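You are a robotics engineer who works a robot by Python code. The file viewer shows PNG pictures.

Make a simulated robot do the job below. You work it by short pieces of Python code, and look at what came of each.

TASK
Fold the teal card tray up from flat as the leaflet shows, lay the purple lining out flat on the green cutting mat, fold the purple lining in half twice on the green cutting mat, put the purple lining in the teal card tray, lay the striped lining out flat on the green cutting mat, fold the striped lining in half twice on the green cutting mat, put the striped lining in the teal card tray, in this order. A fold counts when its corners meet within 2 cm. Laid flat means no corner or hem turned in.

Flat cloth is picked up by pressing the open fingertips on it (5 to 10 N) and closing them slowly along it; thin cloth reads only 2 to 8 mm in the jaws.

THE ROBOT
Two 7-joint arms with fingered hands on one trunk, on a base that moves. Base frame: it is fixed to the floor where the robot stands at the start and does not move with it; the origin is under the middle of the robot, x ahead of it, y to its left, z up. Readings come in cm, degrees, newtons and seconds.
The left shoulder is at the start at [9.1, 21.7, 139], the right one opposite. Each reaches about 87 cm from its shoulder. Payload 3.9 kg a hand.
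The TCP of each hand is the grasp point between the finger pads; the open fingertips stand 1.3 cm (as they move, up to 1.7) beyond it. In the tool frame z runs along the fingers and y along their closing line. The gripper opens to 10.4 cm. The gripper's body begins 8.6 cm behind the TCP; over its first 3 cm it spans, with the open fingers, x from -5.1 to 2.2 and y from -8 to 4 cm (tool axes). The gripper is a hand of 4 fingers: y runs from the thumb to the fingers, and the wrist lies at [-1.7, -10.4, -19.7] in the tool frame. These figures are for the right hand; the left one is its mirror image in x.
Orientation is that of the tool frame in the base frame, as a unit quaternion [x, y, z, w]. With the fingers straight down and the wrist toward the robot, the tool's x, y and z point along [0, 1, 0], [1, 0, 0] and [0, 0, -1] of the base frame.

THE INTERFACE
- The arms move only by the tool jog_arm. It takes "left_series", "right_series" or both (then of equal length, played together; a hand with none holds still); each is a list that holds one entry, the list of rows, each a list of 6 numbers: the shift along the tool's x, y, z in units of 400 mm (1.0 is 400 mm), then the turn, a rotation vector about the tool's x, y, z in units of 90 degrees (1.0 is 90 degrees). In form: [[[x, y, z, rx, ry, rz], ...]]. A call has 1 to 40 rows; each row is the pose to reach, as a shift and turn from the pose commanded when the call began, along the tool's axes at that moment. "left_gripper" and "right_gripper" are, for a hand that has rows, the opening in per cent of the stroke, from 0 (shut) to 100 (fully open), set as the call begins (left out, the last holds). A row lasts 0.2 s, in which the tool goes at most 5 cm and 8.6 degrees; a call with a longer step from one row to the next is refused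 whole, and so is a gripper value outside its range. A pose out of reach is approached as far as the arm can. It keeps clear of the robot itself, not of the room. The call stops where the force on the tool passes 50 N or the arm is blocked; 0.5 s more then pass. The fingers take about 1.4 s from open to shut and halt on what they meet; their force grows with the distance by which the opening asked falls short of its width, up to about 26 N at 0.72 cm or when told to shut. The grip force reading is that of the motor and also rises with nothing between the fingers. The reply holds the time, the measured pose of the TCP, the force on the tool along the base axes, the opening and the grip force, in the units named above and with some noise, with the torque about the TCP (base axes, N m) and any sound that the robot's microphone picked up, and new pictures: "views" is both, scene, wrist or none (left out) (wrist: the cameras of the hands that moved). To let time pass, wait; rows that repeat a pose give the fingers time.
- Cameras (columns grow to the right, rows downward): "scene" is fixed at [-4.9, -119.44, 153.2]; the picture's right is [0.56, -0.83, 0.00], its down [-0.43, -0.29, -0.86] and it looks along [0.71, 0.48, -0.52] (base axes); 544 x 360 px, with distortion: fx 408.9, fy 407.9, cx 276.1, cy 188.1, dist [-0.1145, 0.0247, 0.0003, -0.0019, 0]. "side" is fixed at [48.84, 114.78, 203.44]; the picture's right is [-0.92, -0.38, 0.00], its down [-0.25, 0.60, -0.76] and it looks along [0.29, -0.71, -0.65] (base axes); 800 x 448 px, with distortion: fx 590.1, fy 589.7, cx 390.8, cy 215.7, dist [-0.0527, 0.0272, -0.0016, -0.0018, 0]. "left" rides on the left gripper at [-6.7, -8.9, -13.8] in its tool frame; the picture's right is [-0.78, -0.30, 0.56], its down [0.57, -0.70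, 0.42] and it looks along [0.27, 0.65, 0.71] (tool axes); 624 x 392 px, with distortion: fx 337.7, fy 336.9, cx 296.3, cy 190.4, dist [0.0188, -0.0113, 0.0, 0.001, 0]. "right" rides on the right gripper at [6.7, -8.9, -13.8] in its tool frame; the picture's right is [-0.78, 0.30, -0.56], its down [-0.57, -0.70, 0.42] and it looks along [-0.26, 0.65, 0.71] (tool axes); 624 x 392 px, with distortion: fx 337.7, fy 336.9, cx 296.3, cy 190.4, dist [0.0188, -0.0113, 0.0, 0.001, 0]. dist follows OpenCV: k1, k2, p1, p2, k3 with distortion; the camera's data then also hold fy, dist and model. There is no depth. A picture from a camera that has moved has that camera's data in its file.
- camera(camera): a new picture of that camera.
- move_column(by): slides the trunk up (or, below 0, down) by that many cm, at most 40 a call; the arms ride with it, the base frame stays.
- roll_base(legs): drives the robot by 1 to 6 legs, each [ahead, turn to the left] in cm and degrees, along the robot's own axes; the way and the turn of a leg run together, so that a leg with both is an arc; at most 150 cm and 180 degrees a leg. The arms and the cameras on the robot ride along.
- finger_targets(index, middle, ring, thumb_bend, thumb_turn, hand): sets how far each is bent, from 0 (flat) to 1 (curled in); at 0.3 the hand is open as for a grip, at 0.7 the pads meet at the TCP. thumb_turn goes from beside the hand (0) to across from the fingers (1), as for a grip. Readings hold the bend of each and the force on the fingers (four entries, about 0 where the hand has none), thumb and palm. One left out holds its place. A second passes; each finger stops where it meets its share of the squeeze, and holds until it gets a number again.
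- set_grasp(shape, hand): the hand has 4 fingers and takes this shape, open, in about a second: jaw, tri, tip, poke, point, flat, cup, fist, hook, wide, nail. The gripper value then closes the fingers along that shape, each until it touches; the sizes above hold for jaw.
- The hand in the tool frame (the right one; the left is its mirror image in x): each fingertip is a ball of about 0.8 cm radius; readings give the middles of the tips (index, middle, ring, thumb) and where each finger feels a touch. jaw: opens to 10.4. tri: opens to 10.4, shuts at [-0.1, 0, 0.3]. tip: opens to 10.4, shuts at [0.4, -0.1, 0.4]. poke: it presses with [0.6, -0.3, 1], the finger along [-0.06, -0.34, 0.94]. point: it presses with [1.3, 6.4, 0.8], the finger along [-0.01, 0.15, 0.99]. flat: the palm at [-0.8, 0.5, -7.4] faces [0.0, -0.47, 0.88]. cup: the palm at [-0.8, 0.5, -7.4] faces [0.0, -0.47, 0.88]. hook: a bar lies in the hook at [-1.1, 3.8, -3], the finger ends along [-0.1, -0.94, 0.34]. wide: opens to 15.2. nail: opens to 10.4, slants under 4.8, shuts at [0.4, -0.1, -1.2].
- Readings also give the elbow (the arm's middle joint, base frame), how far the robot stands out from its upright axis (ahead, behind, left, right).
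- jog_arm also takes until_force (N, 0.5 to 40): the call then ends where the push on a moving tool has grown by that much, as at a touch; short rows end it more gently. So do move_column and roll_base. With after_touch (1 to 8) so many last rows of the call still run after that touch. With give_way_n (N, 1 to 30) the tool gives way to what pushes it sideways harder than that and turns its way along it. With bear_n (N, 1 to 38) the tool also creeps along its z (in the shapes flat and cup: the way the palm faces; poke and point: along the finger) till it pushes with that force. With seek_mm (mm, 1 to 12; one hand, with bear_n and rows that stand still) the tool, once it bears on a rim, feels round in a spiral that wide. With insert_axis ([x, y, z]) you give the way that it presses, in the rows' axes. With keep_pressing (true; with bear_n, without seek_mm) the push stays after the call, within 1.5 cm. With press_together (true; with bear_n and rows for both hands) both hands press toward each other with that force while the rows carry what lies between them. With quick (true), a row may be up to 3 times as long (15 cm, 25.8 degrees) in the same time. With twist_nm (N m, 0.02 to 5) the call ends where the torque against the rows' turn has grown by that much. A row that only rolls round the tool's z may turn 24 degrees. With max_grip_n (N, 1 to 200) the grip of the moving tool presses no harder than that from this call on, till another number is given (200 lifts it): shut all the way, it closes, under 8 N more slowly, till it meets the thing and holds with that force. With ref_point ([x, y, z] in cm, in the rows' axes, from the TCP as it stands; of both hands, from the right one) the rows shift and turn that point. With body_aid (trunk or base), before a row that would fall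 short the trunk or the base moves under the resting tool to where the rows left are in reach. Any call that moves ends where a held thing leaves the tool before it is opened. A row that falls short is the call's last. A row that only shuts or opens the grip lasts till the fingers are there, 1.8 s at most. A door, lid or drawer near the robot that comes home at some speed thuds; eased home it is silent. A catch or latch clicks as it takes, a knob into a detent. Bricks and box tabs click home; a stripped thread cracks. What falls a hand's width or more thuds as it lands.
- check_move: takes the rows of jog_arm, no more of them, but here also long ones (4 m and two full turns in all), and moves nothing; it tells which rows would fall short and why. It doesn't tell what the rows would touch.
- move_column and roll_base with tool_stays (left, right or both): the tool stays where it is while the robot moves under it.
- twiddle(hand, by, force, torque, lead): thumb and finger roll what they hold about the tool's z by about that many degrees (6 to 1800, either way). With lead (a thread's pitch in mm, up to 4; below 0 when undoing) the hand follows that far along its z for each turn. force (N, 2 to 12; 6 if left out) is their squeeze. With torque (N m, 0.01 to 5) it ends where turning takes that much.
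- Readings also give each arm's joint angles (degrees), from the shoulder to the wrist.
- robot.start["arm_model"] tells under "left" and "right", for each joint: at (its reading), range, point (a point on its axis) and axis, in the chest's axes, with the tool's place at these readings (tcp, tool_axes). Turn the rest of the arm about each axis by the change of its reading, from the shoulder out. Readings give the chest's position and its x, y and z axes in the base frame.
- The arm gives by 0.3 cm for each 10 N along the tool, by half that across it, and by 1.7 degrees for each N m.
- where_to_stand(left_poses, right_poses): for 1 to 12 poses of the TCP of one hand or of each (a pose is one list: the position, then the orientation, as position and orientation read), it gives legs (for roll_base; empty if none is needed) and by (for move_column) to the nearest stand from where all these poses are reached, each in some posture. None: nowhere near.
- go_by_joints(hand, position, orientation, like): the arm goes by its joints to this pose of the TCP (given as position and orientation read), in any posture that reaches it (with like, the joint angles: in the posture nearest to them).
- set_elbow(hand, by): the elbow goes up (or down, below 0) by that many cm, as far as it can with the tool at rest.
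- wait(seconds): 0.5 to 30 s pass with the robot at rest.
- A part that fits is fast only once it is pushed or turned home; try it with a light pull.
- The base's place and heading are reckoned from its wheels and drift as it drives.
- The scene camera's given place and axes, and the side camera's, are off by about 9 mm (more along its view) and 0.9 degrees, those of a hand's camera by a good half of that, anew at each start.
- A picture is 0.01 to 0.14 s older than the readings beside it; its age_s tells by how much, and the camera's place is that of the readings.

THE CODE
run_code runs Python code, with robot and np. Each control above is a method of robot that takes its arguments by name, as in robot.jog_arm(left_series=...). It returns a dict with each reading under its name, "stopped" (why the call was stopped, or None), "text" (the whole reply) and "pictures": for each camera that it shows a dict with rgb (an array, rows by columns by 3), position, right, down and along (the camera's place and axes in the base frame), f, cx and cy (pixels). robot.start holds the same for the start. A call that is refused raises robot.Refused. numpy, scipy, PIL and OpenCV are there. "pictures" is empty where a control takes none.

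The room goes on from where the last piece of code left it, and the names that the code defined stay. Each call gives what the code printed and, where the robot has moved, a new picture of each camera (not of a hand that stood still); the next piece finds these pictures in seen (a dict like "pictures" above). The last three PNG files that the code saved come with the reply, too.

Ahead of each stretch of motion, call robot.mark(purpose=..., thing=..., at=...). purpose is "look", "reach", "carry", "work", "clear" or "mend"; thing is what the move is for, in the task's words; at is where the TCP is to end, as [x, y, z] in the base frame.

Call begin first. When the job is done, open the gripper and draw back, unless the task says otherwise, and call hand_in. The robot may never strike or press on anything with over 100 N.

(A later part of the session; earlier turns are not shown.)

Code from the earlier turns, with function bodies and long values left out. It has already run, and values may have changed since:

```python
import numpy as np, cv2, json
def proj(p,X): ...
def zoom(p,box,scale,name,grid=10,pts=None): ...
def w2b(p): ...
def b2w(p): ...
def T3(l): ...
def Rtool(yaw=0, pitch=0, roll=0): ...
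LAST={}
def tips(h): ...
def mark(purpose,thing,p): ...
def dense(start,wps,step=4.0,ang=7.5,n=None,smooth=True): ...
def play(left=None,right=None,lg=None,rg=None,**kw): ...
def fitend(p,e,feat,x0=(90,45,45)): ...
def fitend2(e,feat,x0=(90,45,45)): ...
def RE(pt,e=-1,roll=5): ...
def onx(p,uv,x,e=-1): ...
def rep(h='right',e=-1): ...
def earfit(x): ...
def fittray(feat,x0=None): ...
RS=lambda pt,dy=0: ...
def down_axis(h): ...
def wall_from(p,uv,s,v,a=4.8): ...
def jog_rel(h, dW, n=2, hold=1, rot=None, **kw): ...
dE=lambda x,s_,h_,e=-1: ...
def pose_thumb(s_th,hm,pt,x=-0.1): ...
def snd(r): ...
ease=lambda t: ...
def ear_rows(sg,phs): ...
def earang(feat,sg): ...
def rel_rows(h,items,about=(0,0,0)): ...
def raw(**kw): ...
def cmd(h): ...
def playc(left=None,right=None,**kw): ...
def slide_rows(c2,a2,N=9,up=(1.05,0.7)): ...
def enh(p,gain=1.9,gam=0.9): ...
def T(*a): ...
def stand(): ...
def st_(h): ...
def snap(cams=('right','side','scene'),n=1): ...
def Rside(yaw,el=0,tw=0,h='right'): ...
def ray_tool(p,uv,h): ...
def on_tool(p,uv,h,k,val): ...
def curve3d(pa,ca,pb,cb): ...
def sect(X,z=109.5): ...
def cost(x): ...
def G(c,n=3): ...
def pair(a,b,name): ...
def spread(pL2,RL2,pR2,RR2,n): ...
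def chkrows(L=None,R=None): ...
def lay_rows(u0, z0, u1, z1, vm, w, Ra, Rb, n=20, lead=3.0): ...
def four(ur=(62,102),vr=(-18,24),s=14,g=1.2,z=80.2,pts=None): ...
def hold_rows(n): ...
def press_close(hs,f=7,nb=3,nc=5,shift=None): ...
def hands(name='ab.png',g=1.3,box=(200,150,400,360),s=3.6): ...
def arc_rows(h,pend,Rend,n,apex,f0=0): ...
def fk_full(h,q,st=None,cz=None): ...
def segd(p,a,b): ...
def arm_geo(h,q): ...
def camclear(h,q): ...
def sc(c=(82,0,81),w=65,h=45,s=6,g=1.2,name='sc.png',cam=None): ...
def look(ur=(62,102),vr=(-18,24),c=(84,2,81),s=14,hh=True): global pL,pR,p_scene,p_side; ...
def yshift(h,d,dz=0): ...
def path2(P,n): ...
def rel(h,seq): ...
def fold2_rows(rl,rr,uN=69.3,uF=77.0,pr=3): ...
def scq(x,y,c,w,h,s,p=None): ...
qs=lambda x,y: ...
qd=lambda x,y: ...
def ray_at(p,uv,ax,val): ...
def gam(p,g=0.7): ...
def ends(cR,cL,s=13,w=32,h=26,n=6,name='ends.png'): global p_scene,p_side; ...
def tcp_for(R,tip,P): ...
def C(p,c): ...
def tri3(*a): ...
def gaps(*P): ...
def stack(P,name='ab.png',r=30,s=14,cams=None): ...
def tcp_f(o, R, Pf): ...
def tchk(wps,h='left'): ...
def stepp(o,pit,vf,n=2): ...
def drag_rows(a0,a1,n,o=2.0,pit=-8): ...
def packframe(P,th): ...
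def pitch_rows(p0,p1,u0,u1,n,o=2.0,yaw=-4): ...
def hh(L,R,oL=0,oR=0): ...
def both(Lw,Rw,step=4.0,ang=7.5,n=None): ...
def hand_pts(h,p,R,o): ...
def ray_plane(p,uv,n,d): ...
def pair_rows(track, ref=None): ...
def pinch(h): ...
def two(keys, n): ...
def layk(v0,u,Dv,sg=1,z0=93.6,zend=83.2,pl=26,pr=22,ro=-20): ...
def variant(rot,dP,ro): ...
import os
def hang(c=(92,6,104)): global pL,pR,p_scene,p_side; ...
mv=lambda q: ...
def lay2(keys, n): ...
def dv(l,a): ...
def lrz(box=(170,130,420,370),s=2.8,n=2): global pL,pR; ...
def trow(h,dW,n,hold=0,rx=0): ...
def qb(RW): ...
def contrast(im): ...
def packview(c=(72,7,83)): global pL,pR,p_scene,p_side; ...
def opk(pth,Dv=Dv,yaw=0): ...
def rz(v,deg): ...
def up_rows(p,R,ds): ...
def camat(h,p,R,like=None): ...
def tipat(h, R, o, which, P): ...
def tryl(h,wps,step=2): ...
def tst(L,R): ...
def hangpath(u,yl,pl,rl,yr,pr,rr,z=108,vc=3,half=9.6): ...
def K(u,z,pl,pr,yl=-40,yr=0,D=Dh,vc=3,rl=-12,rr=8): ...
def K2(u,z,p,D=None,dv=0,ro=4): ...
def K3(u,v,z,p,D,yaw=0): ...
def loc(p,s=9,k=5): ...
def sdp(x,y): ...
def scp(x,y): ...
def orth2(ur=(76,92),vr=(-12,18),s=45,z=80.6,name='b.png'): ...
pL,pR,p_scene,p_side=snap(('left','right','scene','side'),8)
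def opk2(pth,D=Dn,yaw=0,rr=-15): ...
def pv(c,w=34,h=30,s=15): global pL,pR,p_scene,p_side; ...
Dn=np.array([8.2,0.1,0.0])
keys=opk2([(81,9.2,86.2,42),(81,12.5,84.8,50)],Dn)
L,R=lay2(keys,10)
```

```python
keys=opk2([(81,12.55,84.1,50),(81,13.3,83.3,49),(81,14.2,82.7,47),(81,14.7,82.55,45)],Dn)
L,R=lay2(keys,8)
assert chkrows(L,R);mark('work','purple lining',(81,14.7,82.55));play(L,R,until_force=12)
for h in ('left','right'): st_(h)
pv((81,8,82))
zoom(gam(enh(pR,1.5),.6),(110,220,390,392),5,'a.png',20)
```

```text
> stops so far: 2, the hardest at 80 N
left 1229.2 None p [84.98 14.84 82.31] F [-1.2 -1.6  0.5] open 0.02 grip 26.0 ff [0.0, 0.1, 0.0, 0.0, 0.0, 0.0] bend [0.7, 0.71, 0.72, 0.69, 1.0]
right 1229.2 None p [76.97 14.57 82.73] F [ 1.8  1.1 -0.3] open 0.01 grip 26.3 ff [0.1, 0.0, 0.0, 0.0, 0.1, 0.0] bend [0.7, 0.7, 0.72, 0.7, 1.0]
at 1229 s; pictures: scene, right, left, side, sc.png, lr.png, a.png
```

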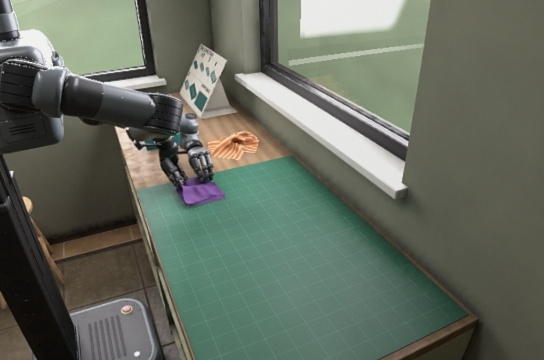

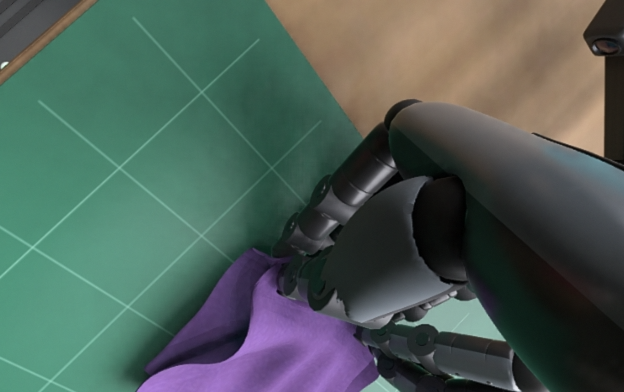

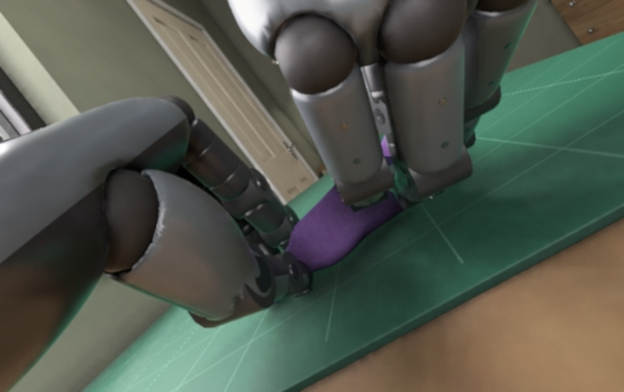

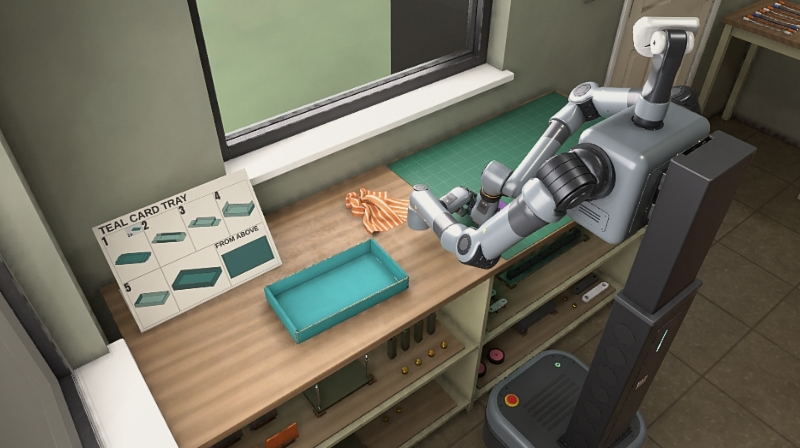

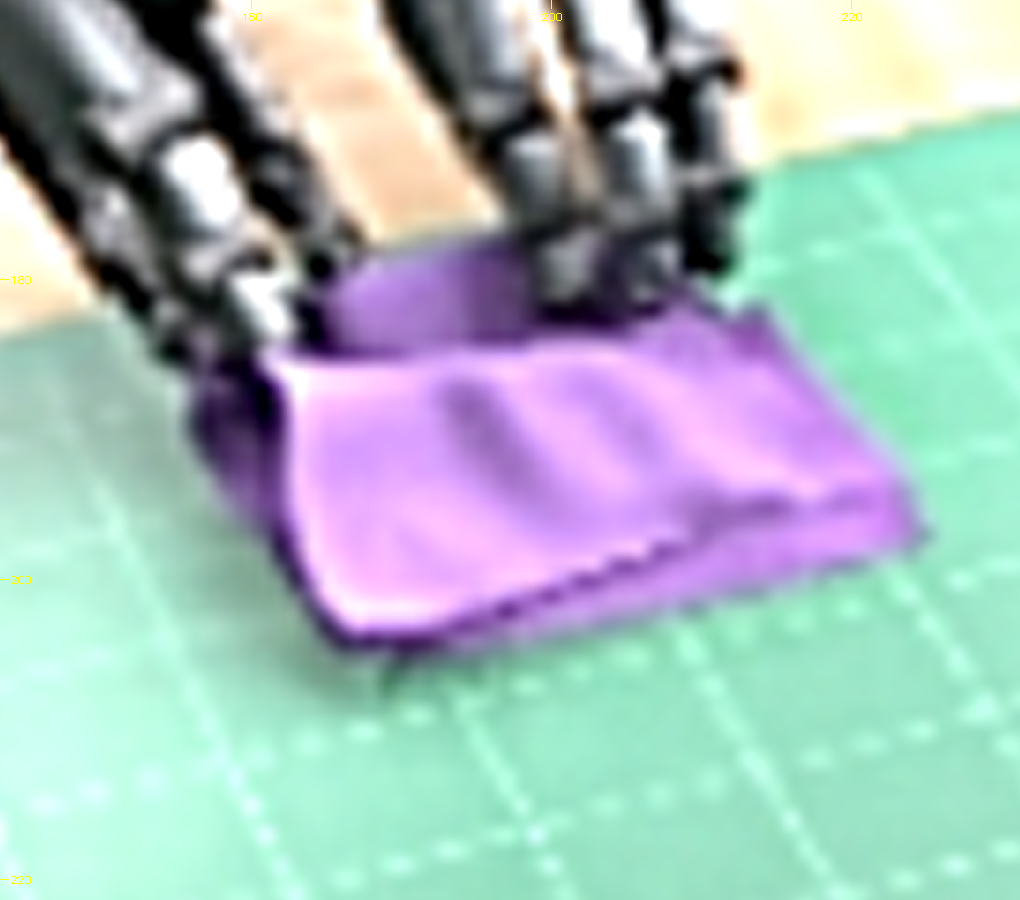

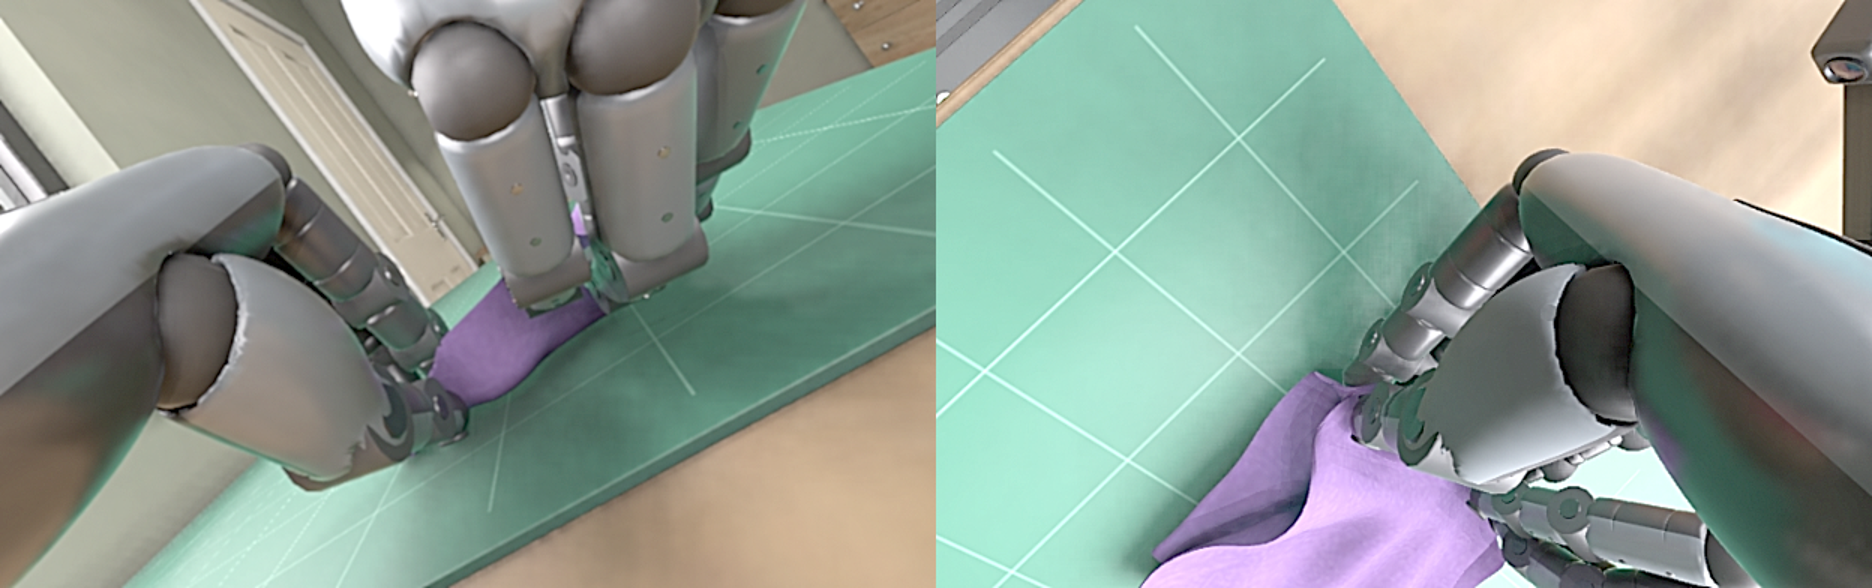

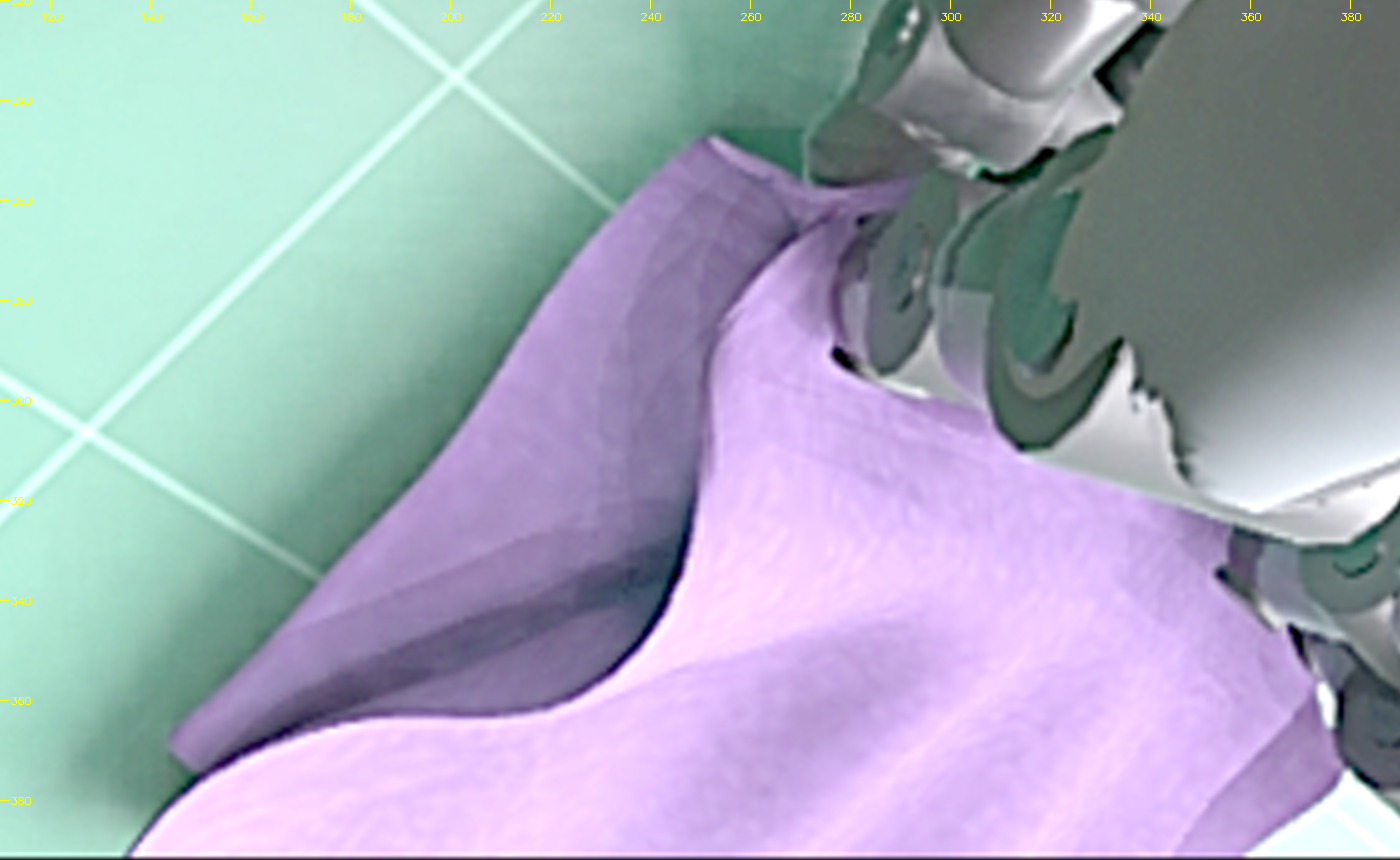

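```python
print('lower near',[ray_at(pR,(143.5,369),2,z).tolist() for z in (80.4,81)])
for n,uv,zs in (('top near',(187,204.3),(80.8,81.5,82)),('top near2',(193,204.6),(80.6,81)),('inner far',(225.3,197),(80.4,80.8)),('outer far',(222.5,194),(80.8,81.3))):
    print(n,[ray_at(p_scene,uv,2,z).tolist() for z in zs])
print(proj(p_scene,w2b(ray_at(pR,(143.5,369),2,80.6))))
four((68,94),(-6,24),24,z=80.6)
sc((81,6,81),w=27,h=16,s=24,g=1.5)
```

```text
lower near [[76.6, 4.3, 80.4], [76.3, 4.7, 81.0]]
top near [[76.2, 3.8, 80.8], [76.0, 2.7, 81.5], [75.8, 2.0, 82.0]]
top near2 [[78.0, 3.1, 80.6], [77.8, 2.5, 81.0]]
inner far [[88.9, 3.0, 80.4], [88.7, 2.4, 80.8]]
outer far [[88.5, 4.6, 80.8], [88.3, 3.8, 81.3]]
[[187.37584038 203.46758032]]
at 1229 s; pictures: four.png, sc.png
```

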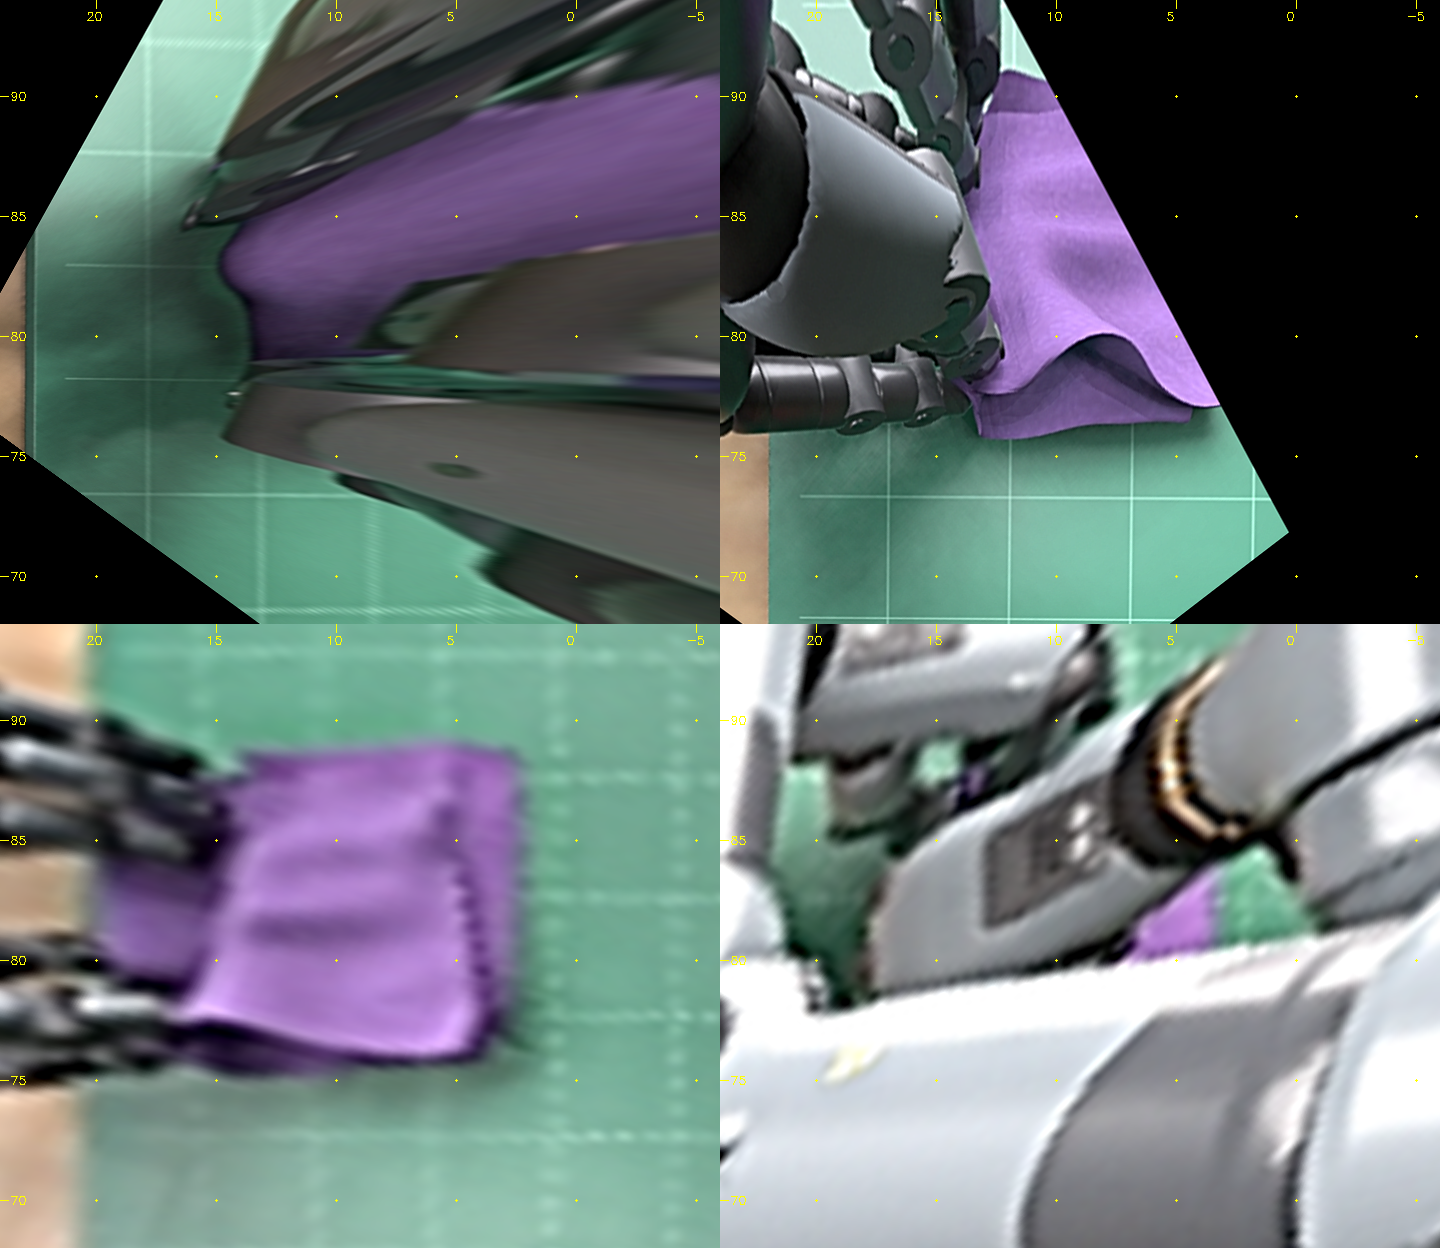

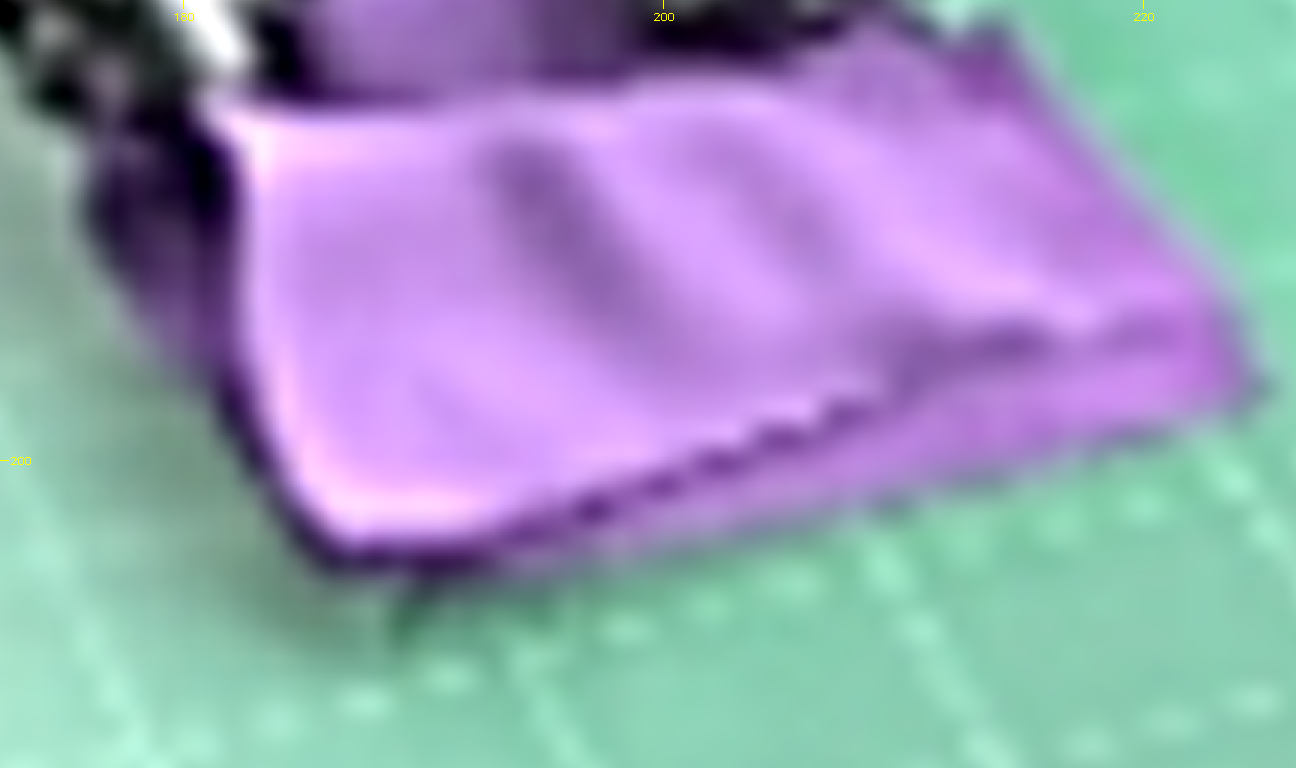

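```python
tl,tr=tips('left'),tips('right');cl=(tl[0]+tl[1])/4+tl[3]/2;cr=(tr[0]+tr[1])/4+tr[3]/2
print(cl,cr)
pts=[]
for c in (cr,(cl+cr)/2,cl):
    for k in (0,1,2,3): pts.append(np.ravel(proj(p_scene,w2b(c+k*np.array([0,.707,.707])))))
c=np.ravel(proj(p_scene,w2b([81,13,82])))
zoom(enh(p_scene,1.7),(c[0]-26,c[1]-16,c[0]+26,c[1]+14),26,'sc.png',20,pts+list(proj(p_scene,w2b(np.vstack([tl,tr])))))
pts=[np.ravel(proj(pL,w2b((cl*0.7+cr*0.3)+k*np.array([0,.707,.707])))) for k in (0,1,2,3)]
zoom(gam(enh(pL,1.3),.7),(250,130,450,310),6,'b.png',20,pts)
```

```text
[85.15068791 14.81424945 81.77654911] [77.2037936  14.0910113  82.62617388]
at 1229 s; pictures: sc.png, b.png
```

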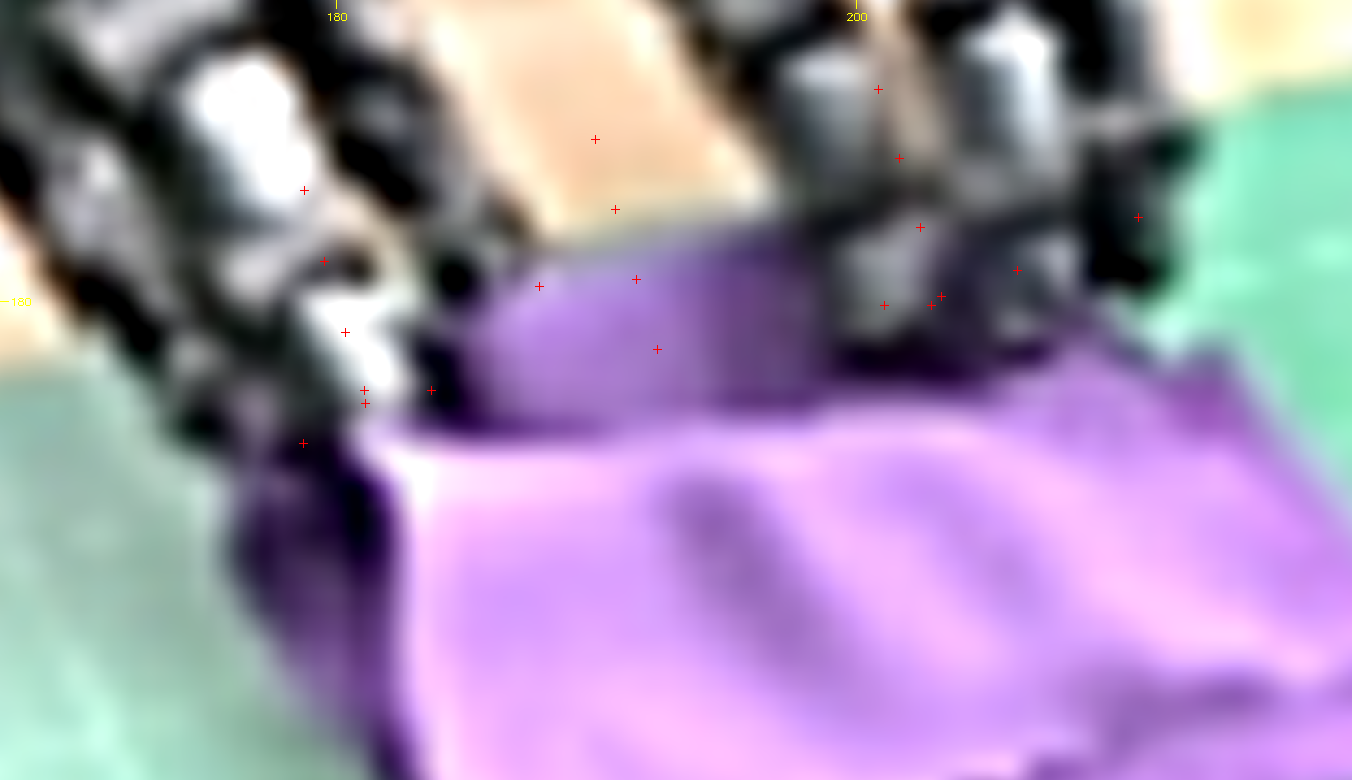

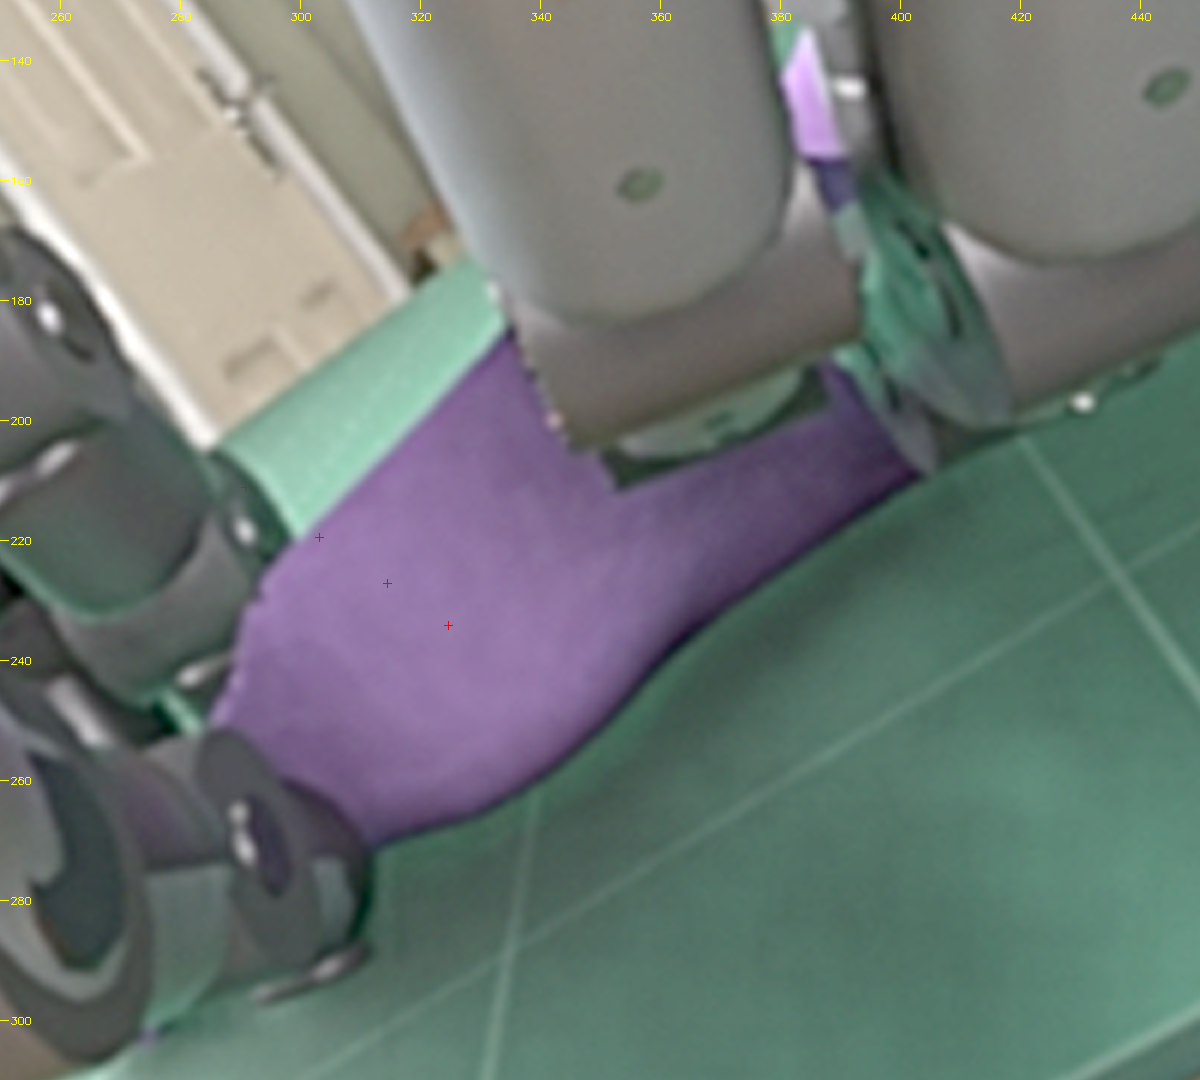

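```python
(pl,Rl),(pr,Rr)=cmd('left'),cmd('right')
print(pl,pr)
L,R=both([(pl+[0,0.7,-0.1],Rl)],[(pr+[0,0.9,-0.3],Rr)],step=0.4)
play(L,R,until_force=6)
mark('clear','purple lining',(81,12,89))
(pl,Rl),(pr,Rr)=cmd('left'),cmd('right')
up=np.array([0,-0.7,0.95]);ax=np.array([0,.75,.66])
RLv,RRv=Rtool(-90,8,0),Rtool(90,-3,-15)
L=dense((pl,Rl),[(pl+up,Rl)],n=3)+dense((pl+up,Rl),[(pl+up+3.5*ax,Rl),((86.2,16.5,88.5),Rtool(-90,30,0)),((87,13,90),RLv)],step=1.6,ang=6,n=11)
R=dense((pr,Rr),[(pr+up,Rr)],n=3)+dense((pr+up,Rr),[(pr+up+3.5*ax,Rr),((76.2,15.5,88.5),Rtool(90,-26,-15)),((76,10,90),RRv)],step=1.6,ang=6,n=11)
print(len(L),len(R),min(hh(L,R,2.6,2.6)));assert len(L)==len(R) and chkrows(L,R)
play(L,R,25,25)
for h in ('left','right'): st_(h)
pv((81,9,81),w=30,h=22,s=18)
four((68,94),(-4,24),24,z=80.8)
```

```text
[84.97764876 14.83809998 82.31      ] [76.97396915 14.56770654 82.73      ]
  > stops so far: 2, the hardest at 80 N
14 14 (3.2, 25, 16)
  > stops so far: 2, the hardest at 80 N
left 1233.7 None p [86.91 12.95 90.  ] F [-0.1  0.  -0.7] open 2.66 grip 0.1 ff [0.0, 0.1, 0.0, 0.0, 0.1, 0.0] bend [0.6, 0.6, 0.6, 0.6, 1.0]
right 1233.7 None p [76.02  9.89 89.78] F [-0.5  0.1  0. ] open 2.7 grip 0.1 ff [0.0, 0.1, 0.1, 0.1, 0.0, 0.0] bend [0.6, 0.6, 0.6, 0.59, 1.0]
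at 1234 s; pictures: scene, right, left, side, sc.png, lr.png, four.png
```

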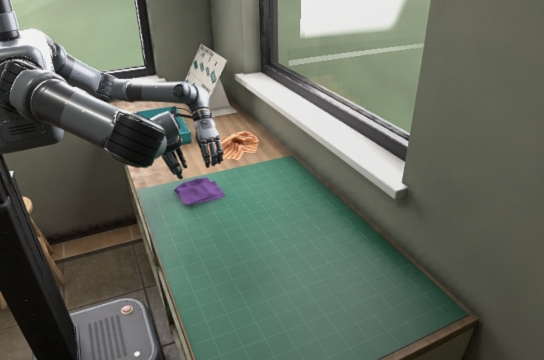

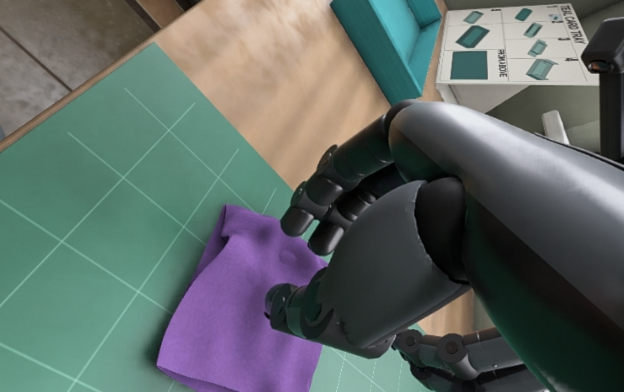

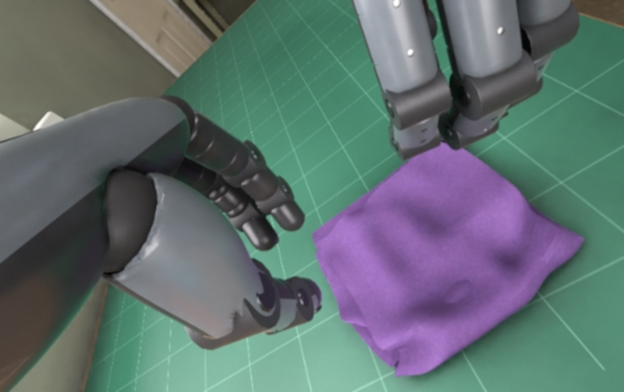

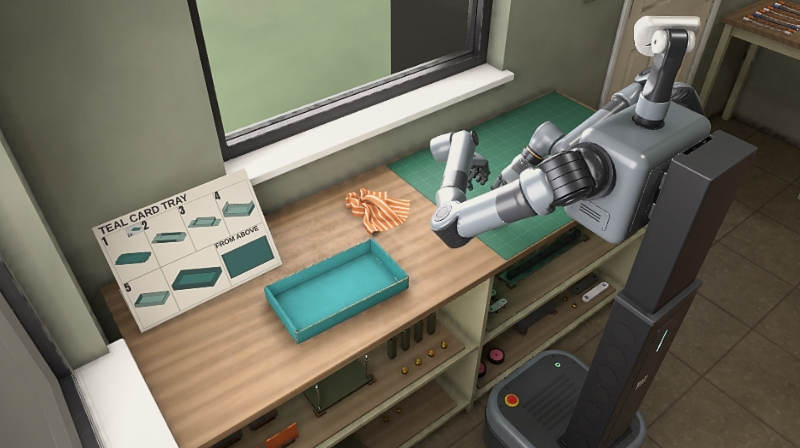

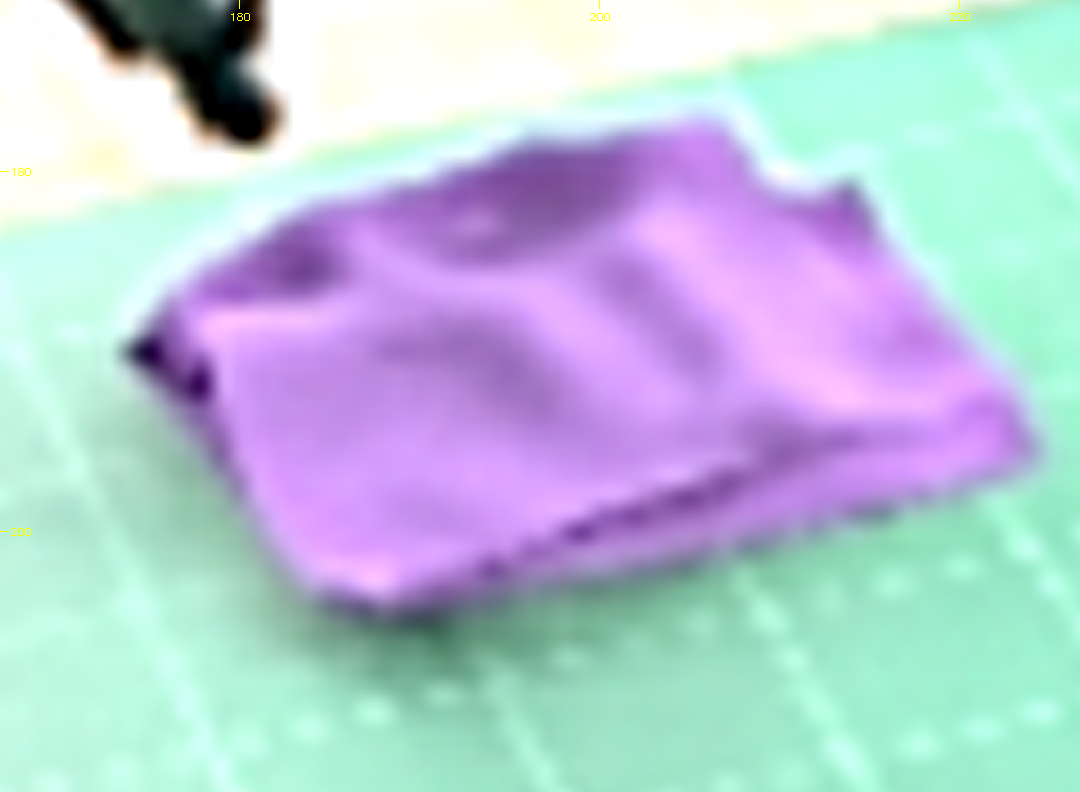

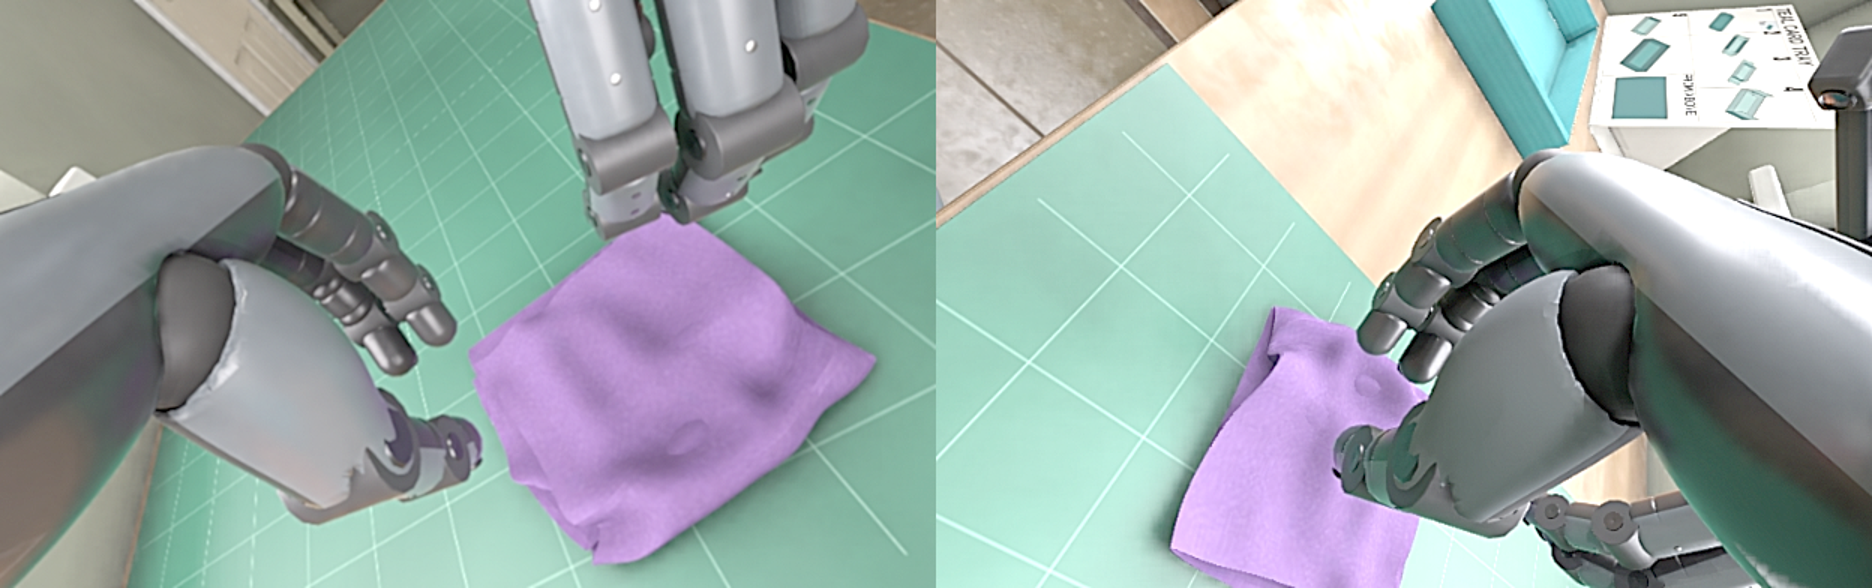

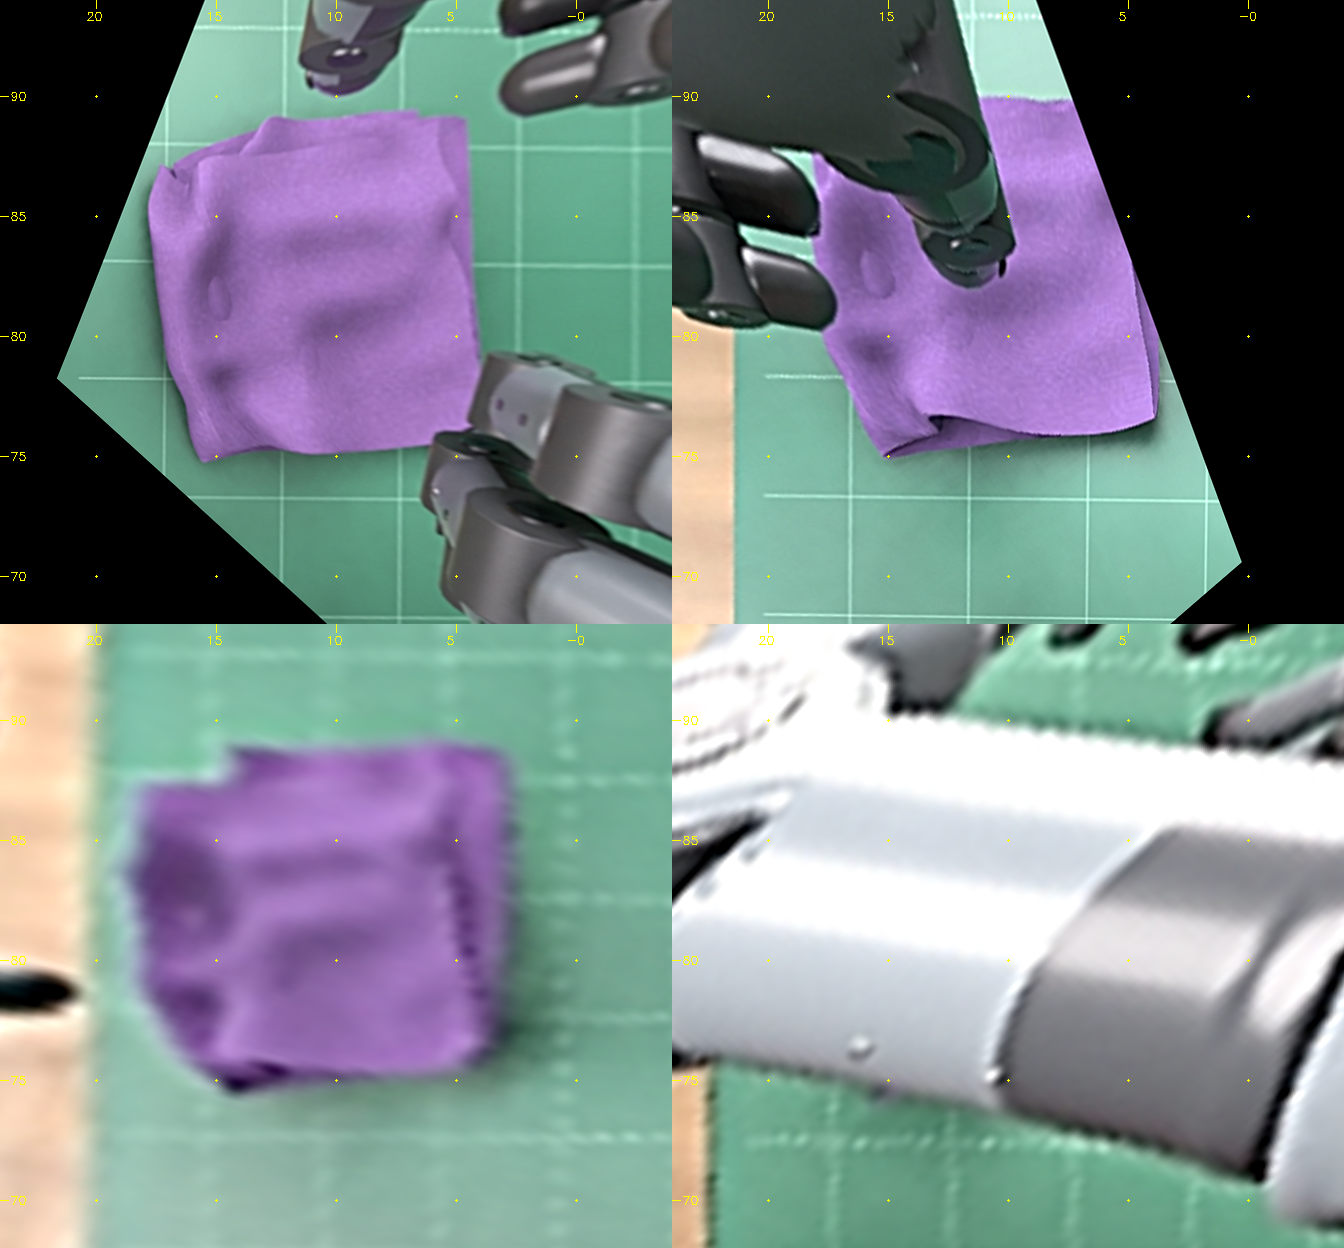

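```python
pL,pR=snap(('left','right'),16)
zoom(gam(enh(pL,1.2),.75),(295,195,405,335),9,'a_.png',10)
zoom(loc(pL,4,10),(295,195,405,335),9,'b_.png',10);pair('a_.png','b_.png','b.png');os.remove('a_.png');os.remove('b_.png')
zoom(gam(enh(pR,1.5),.6),(140,190,340,392),5,'a.png',20)
```

```text
at 1234 s; pictures: b.png, a.png
```

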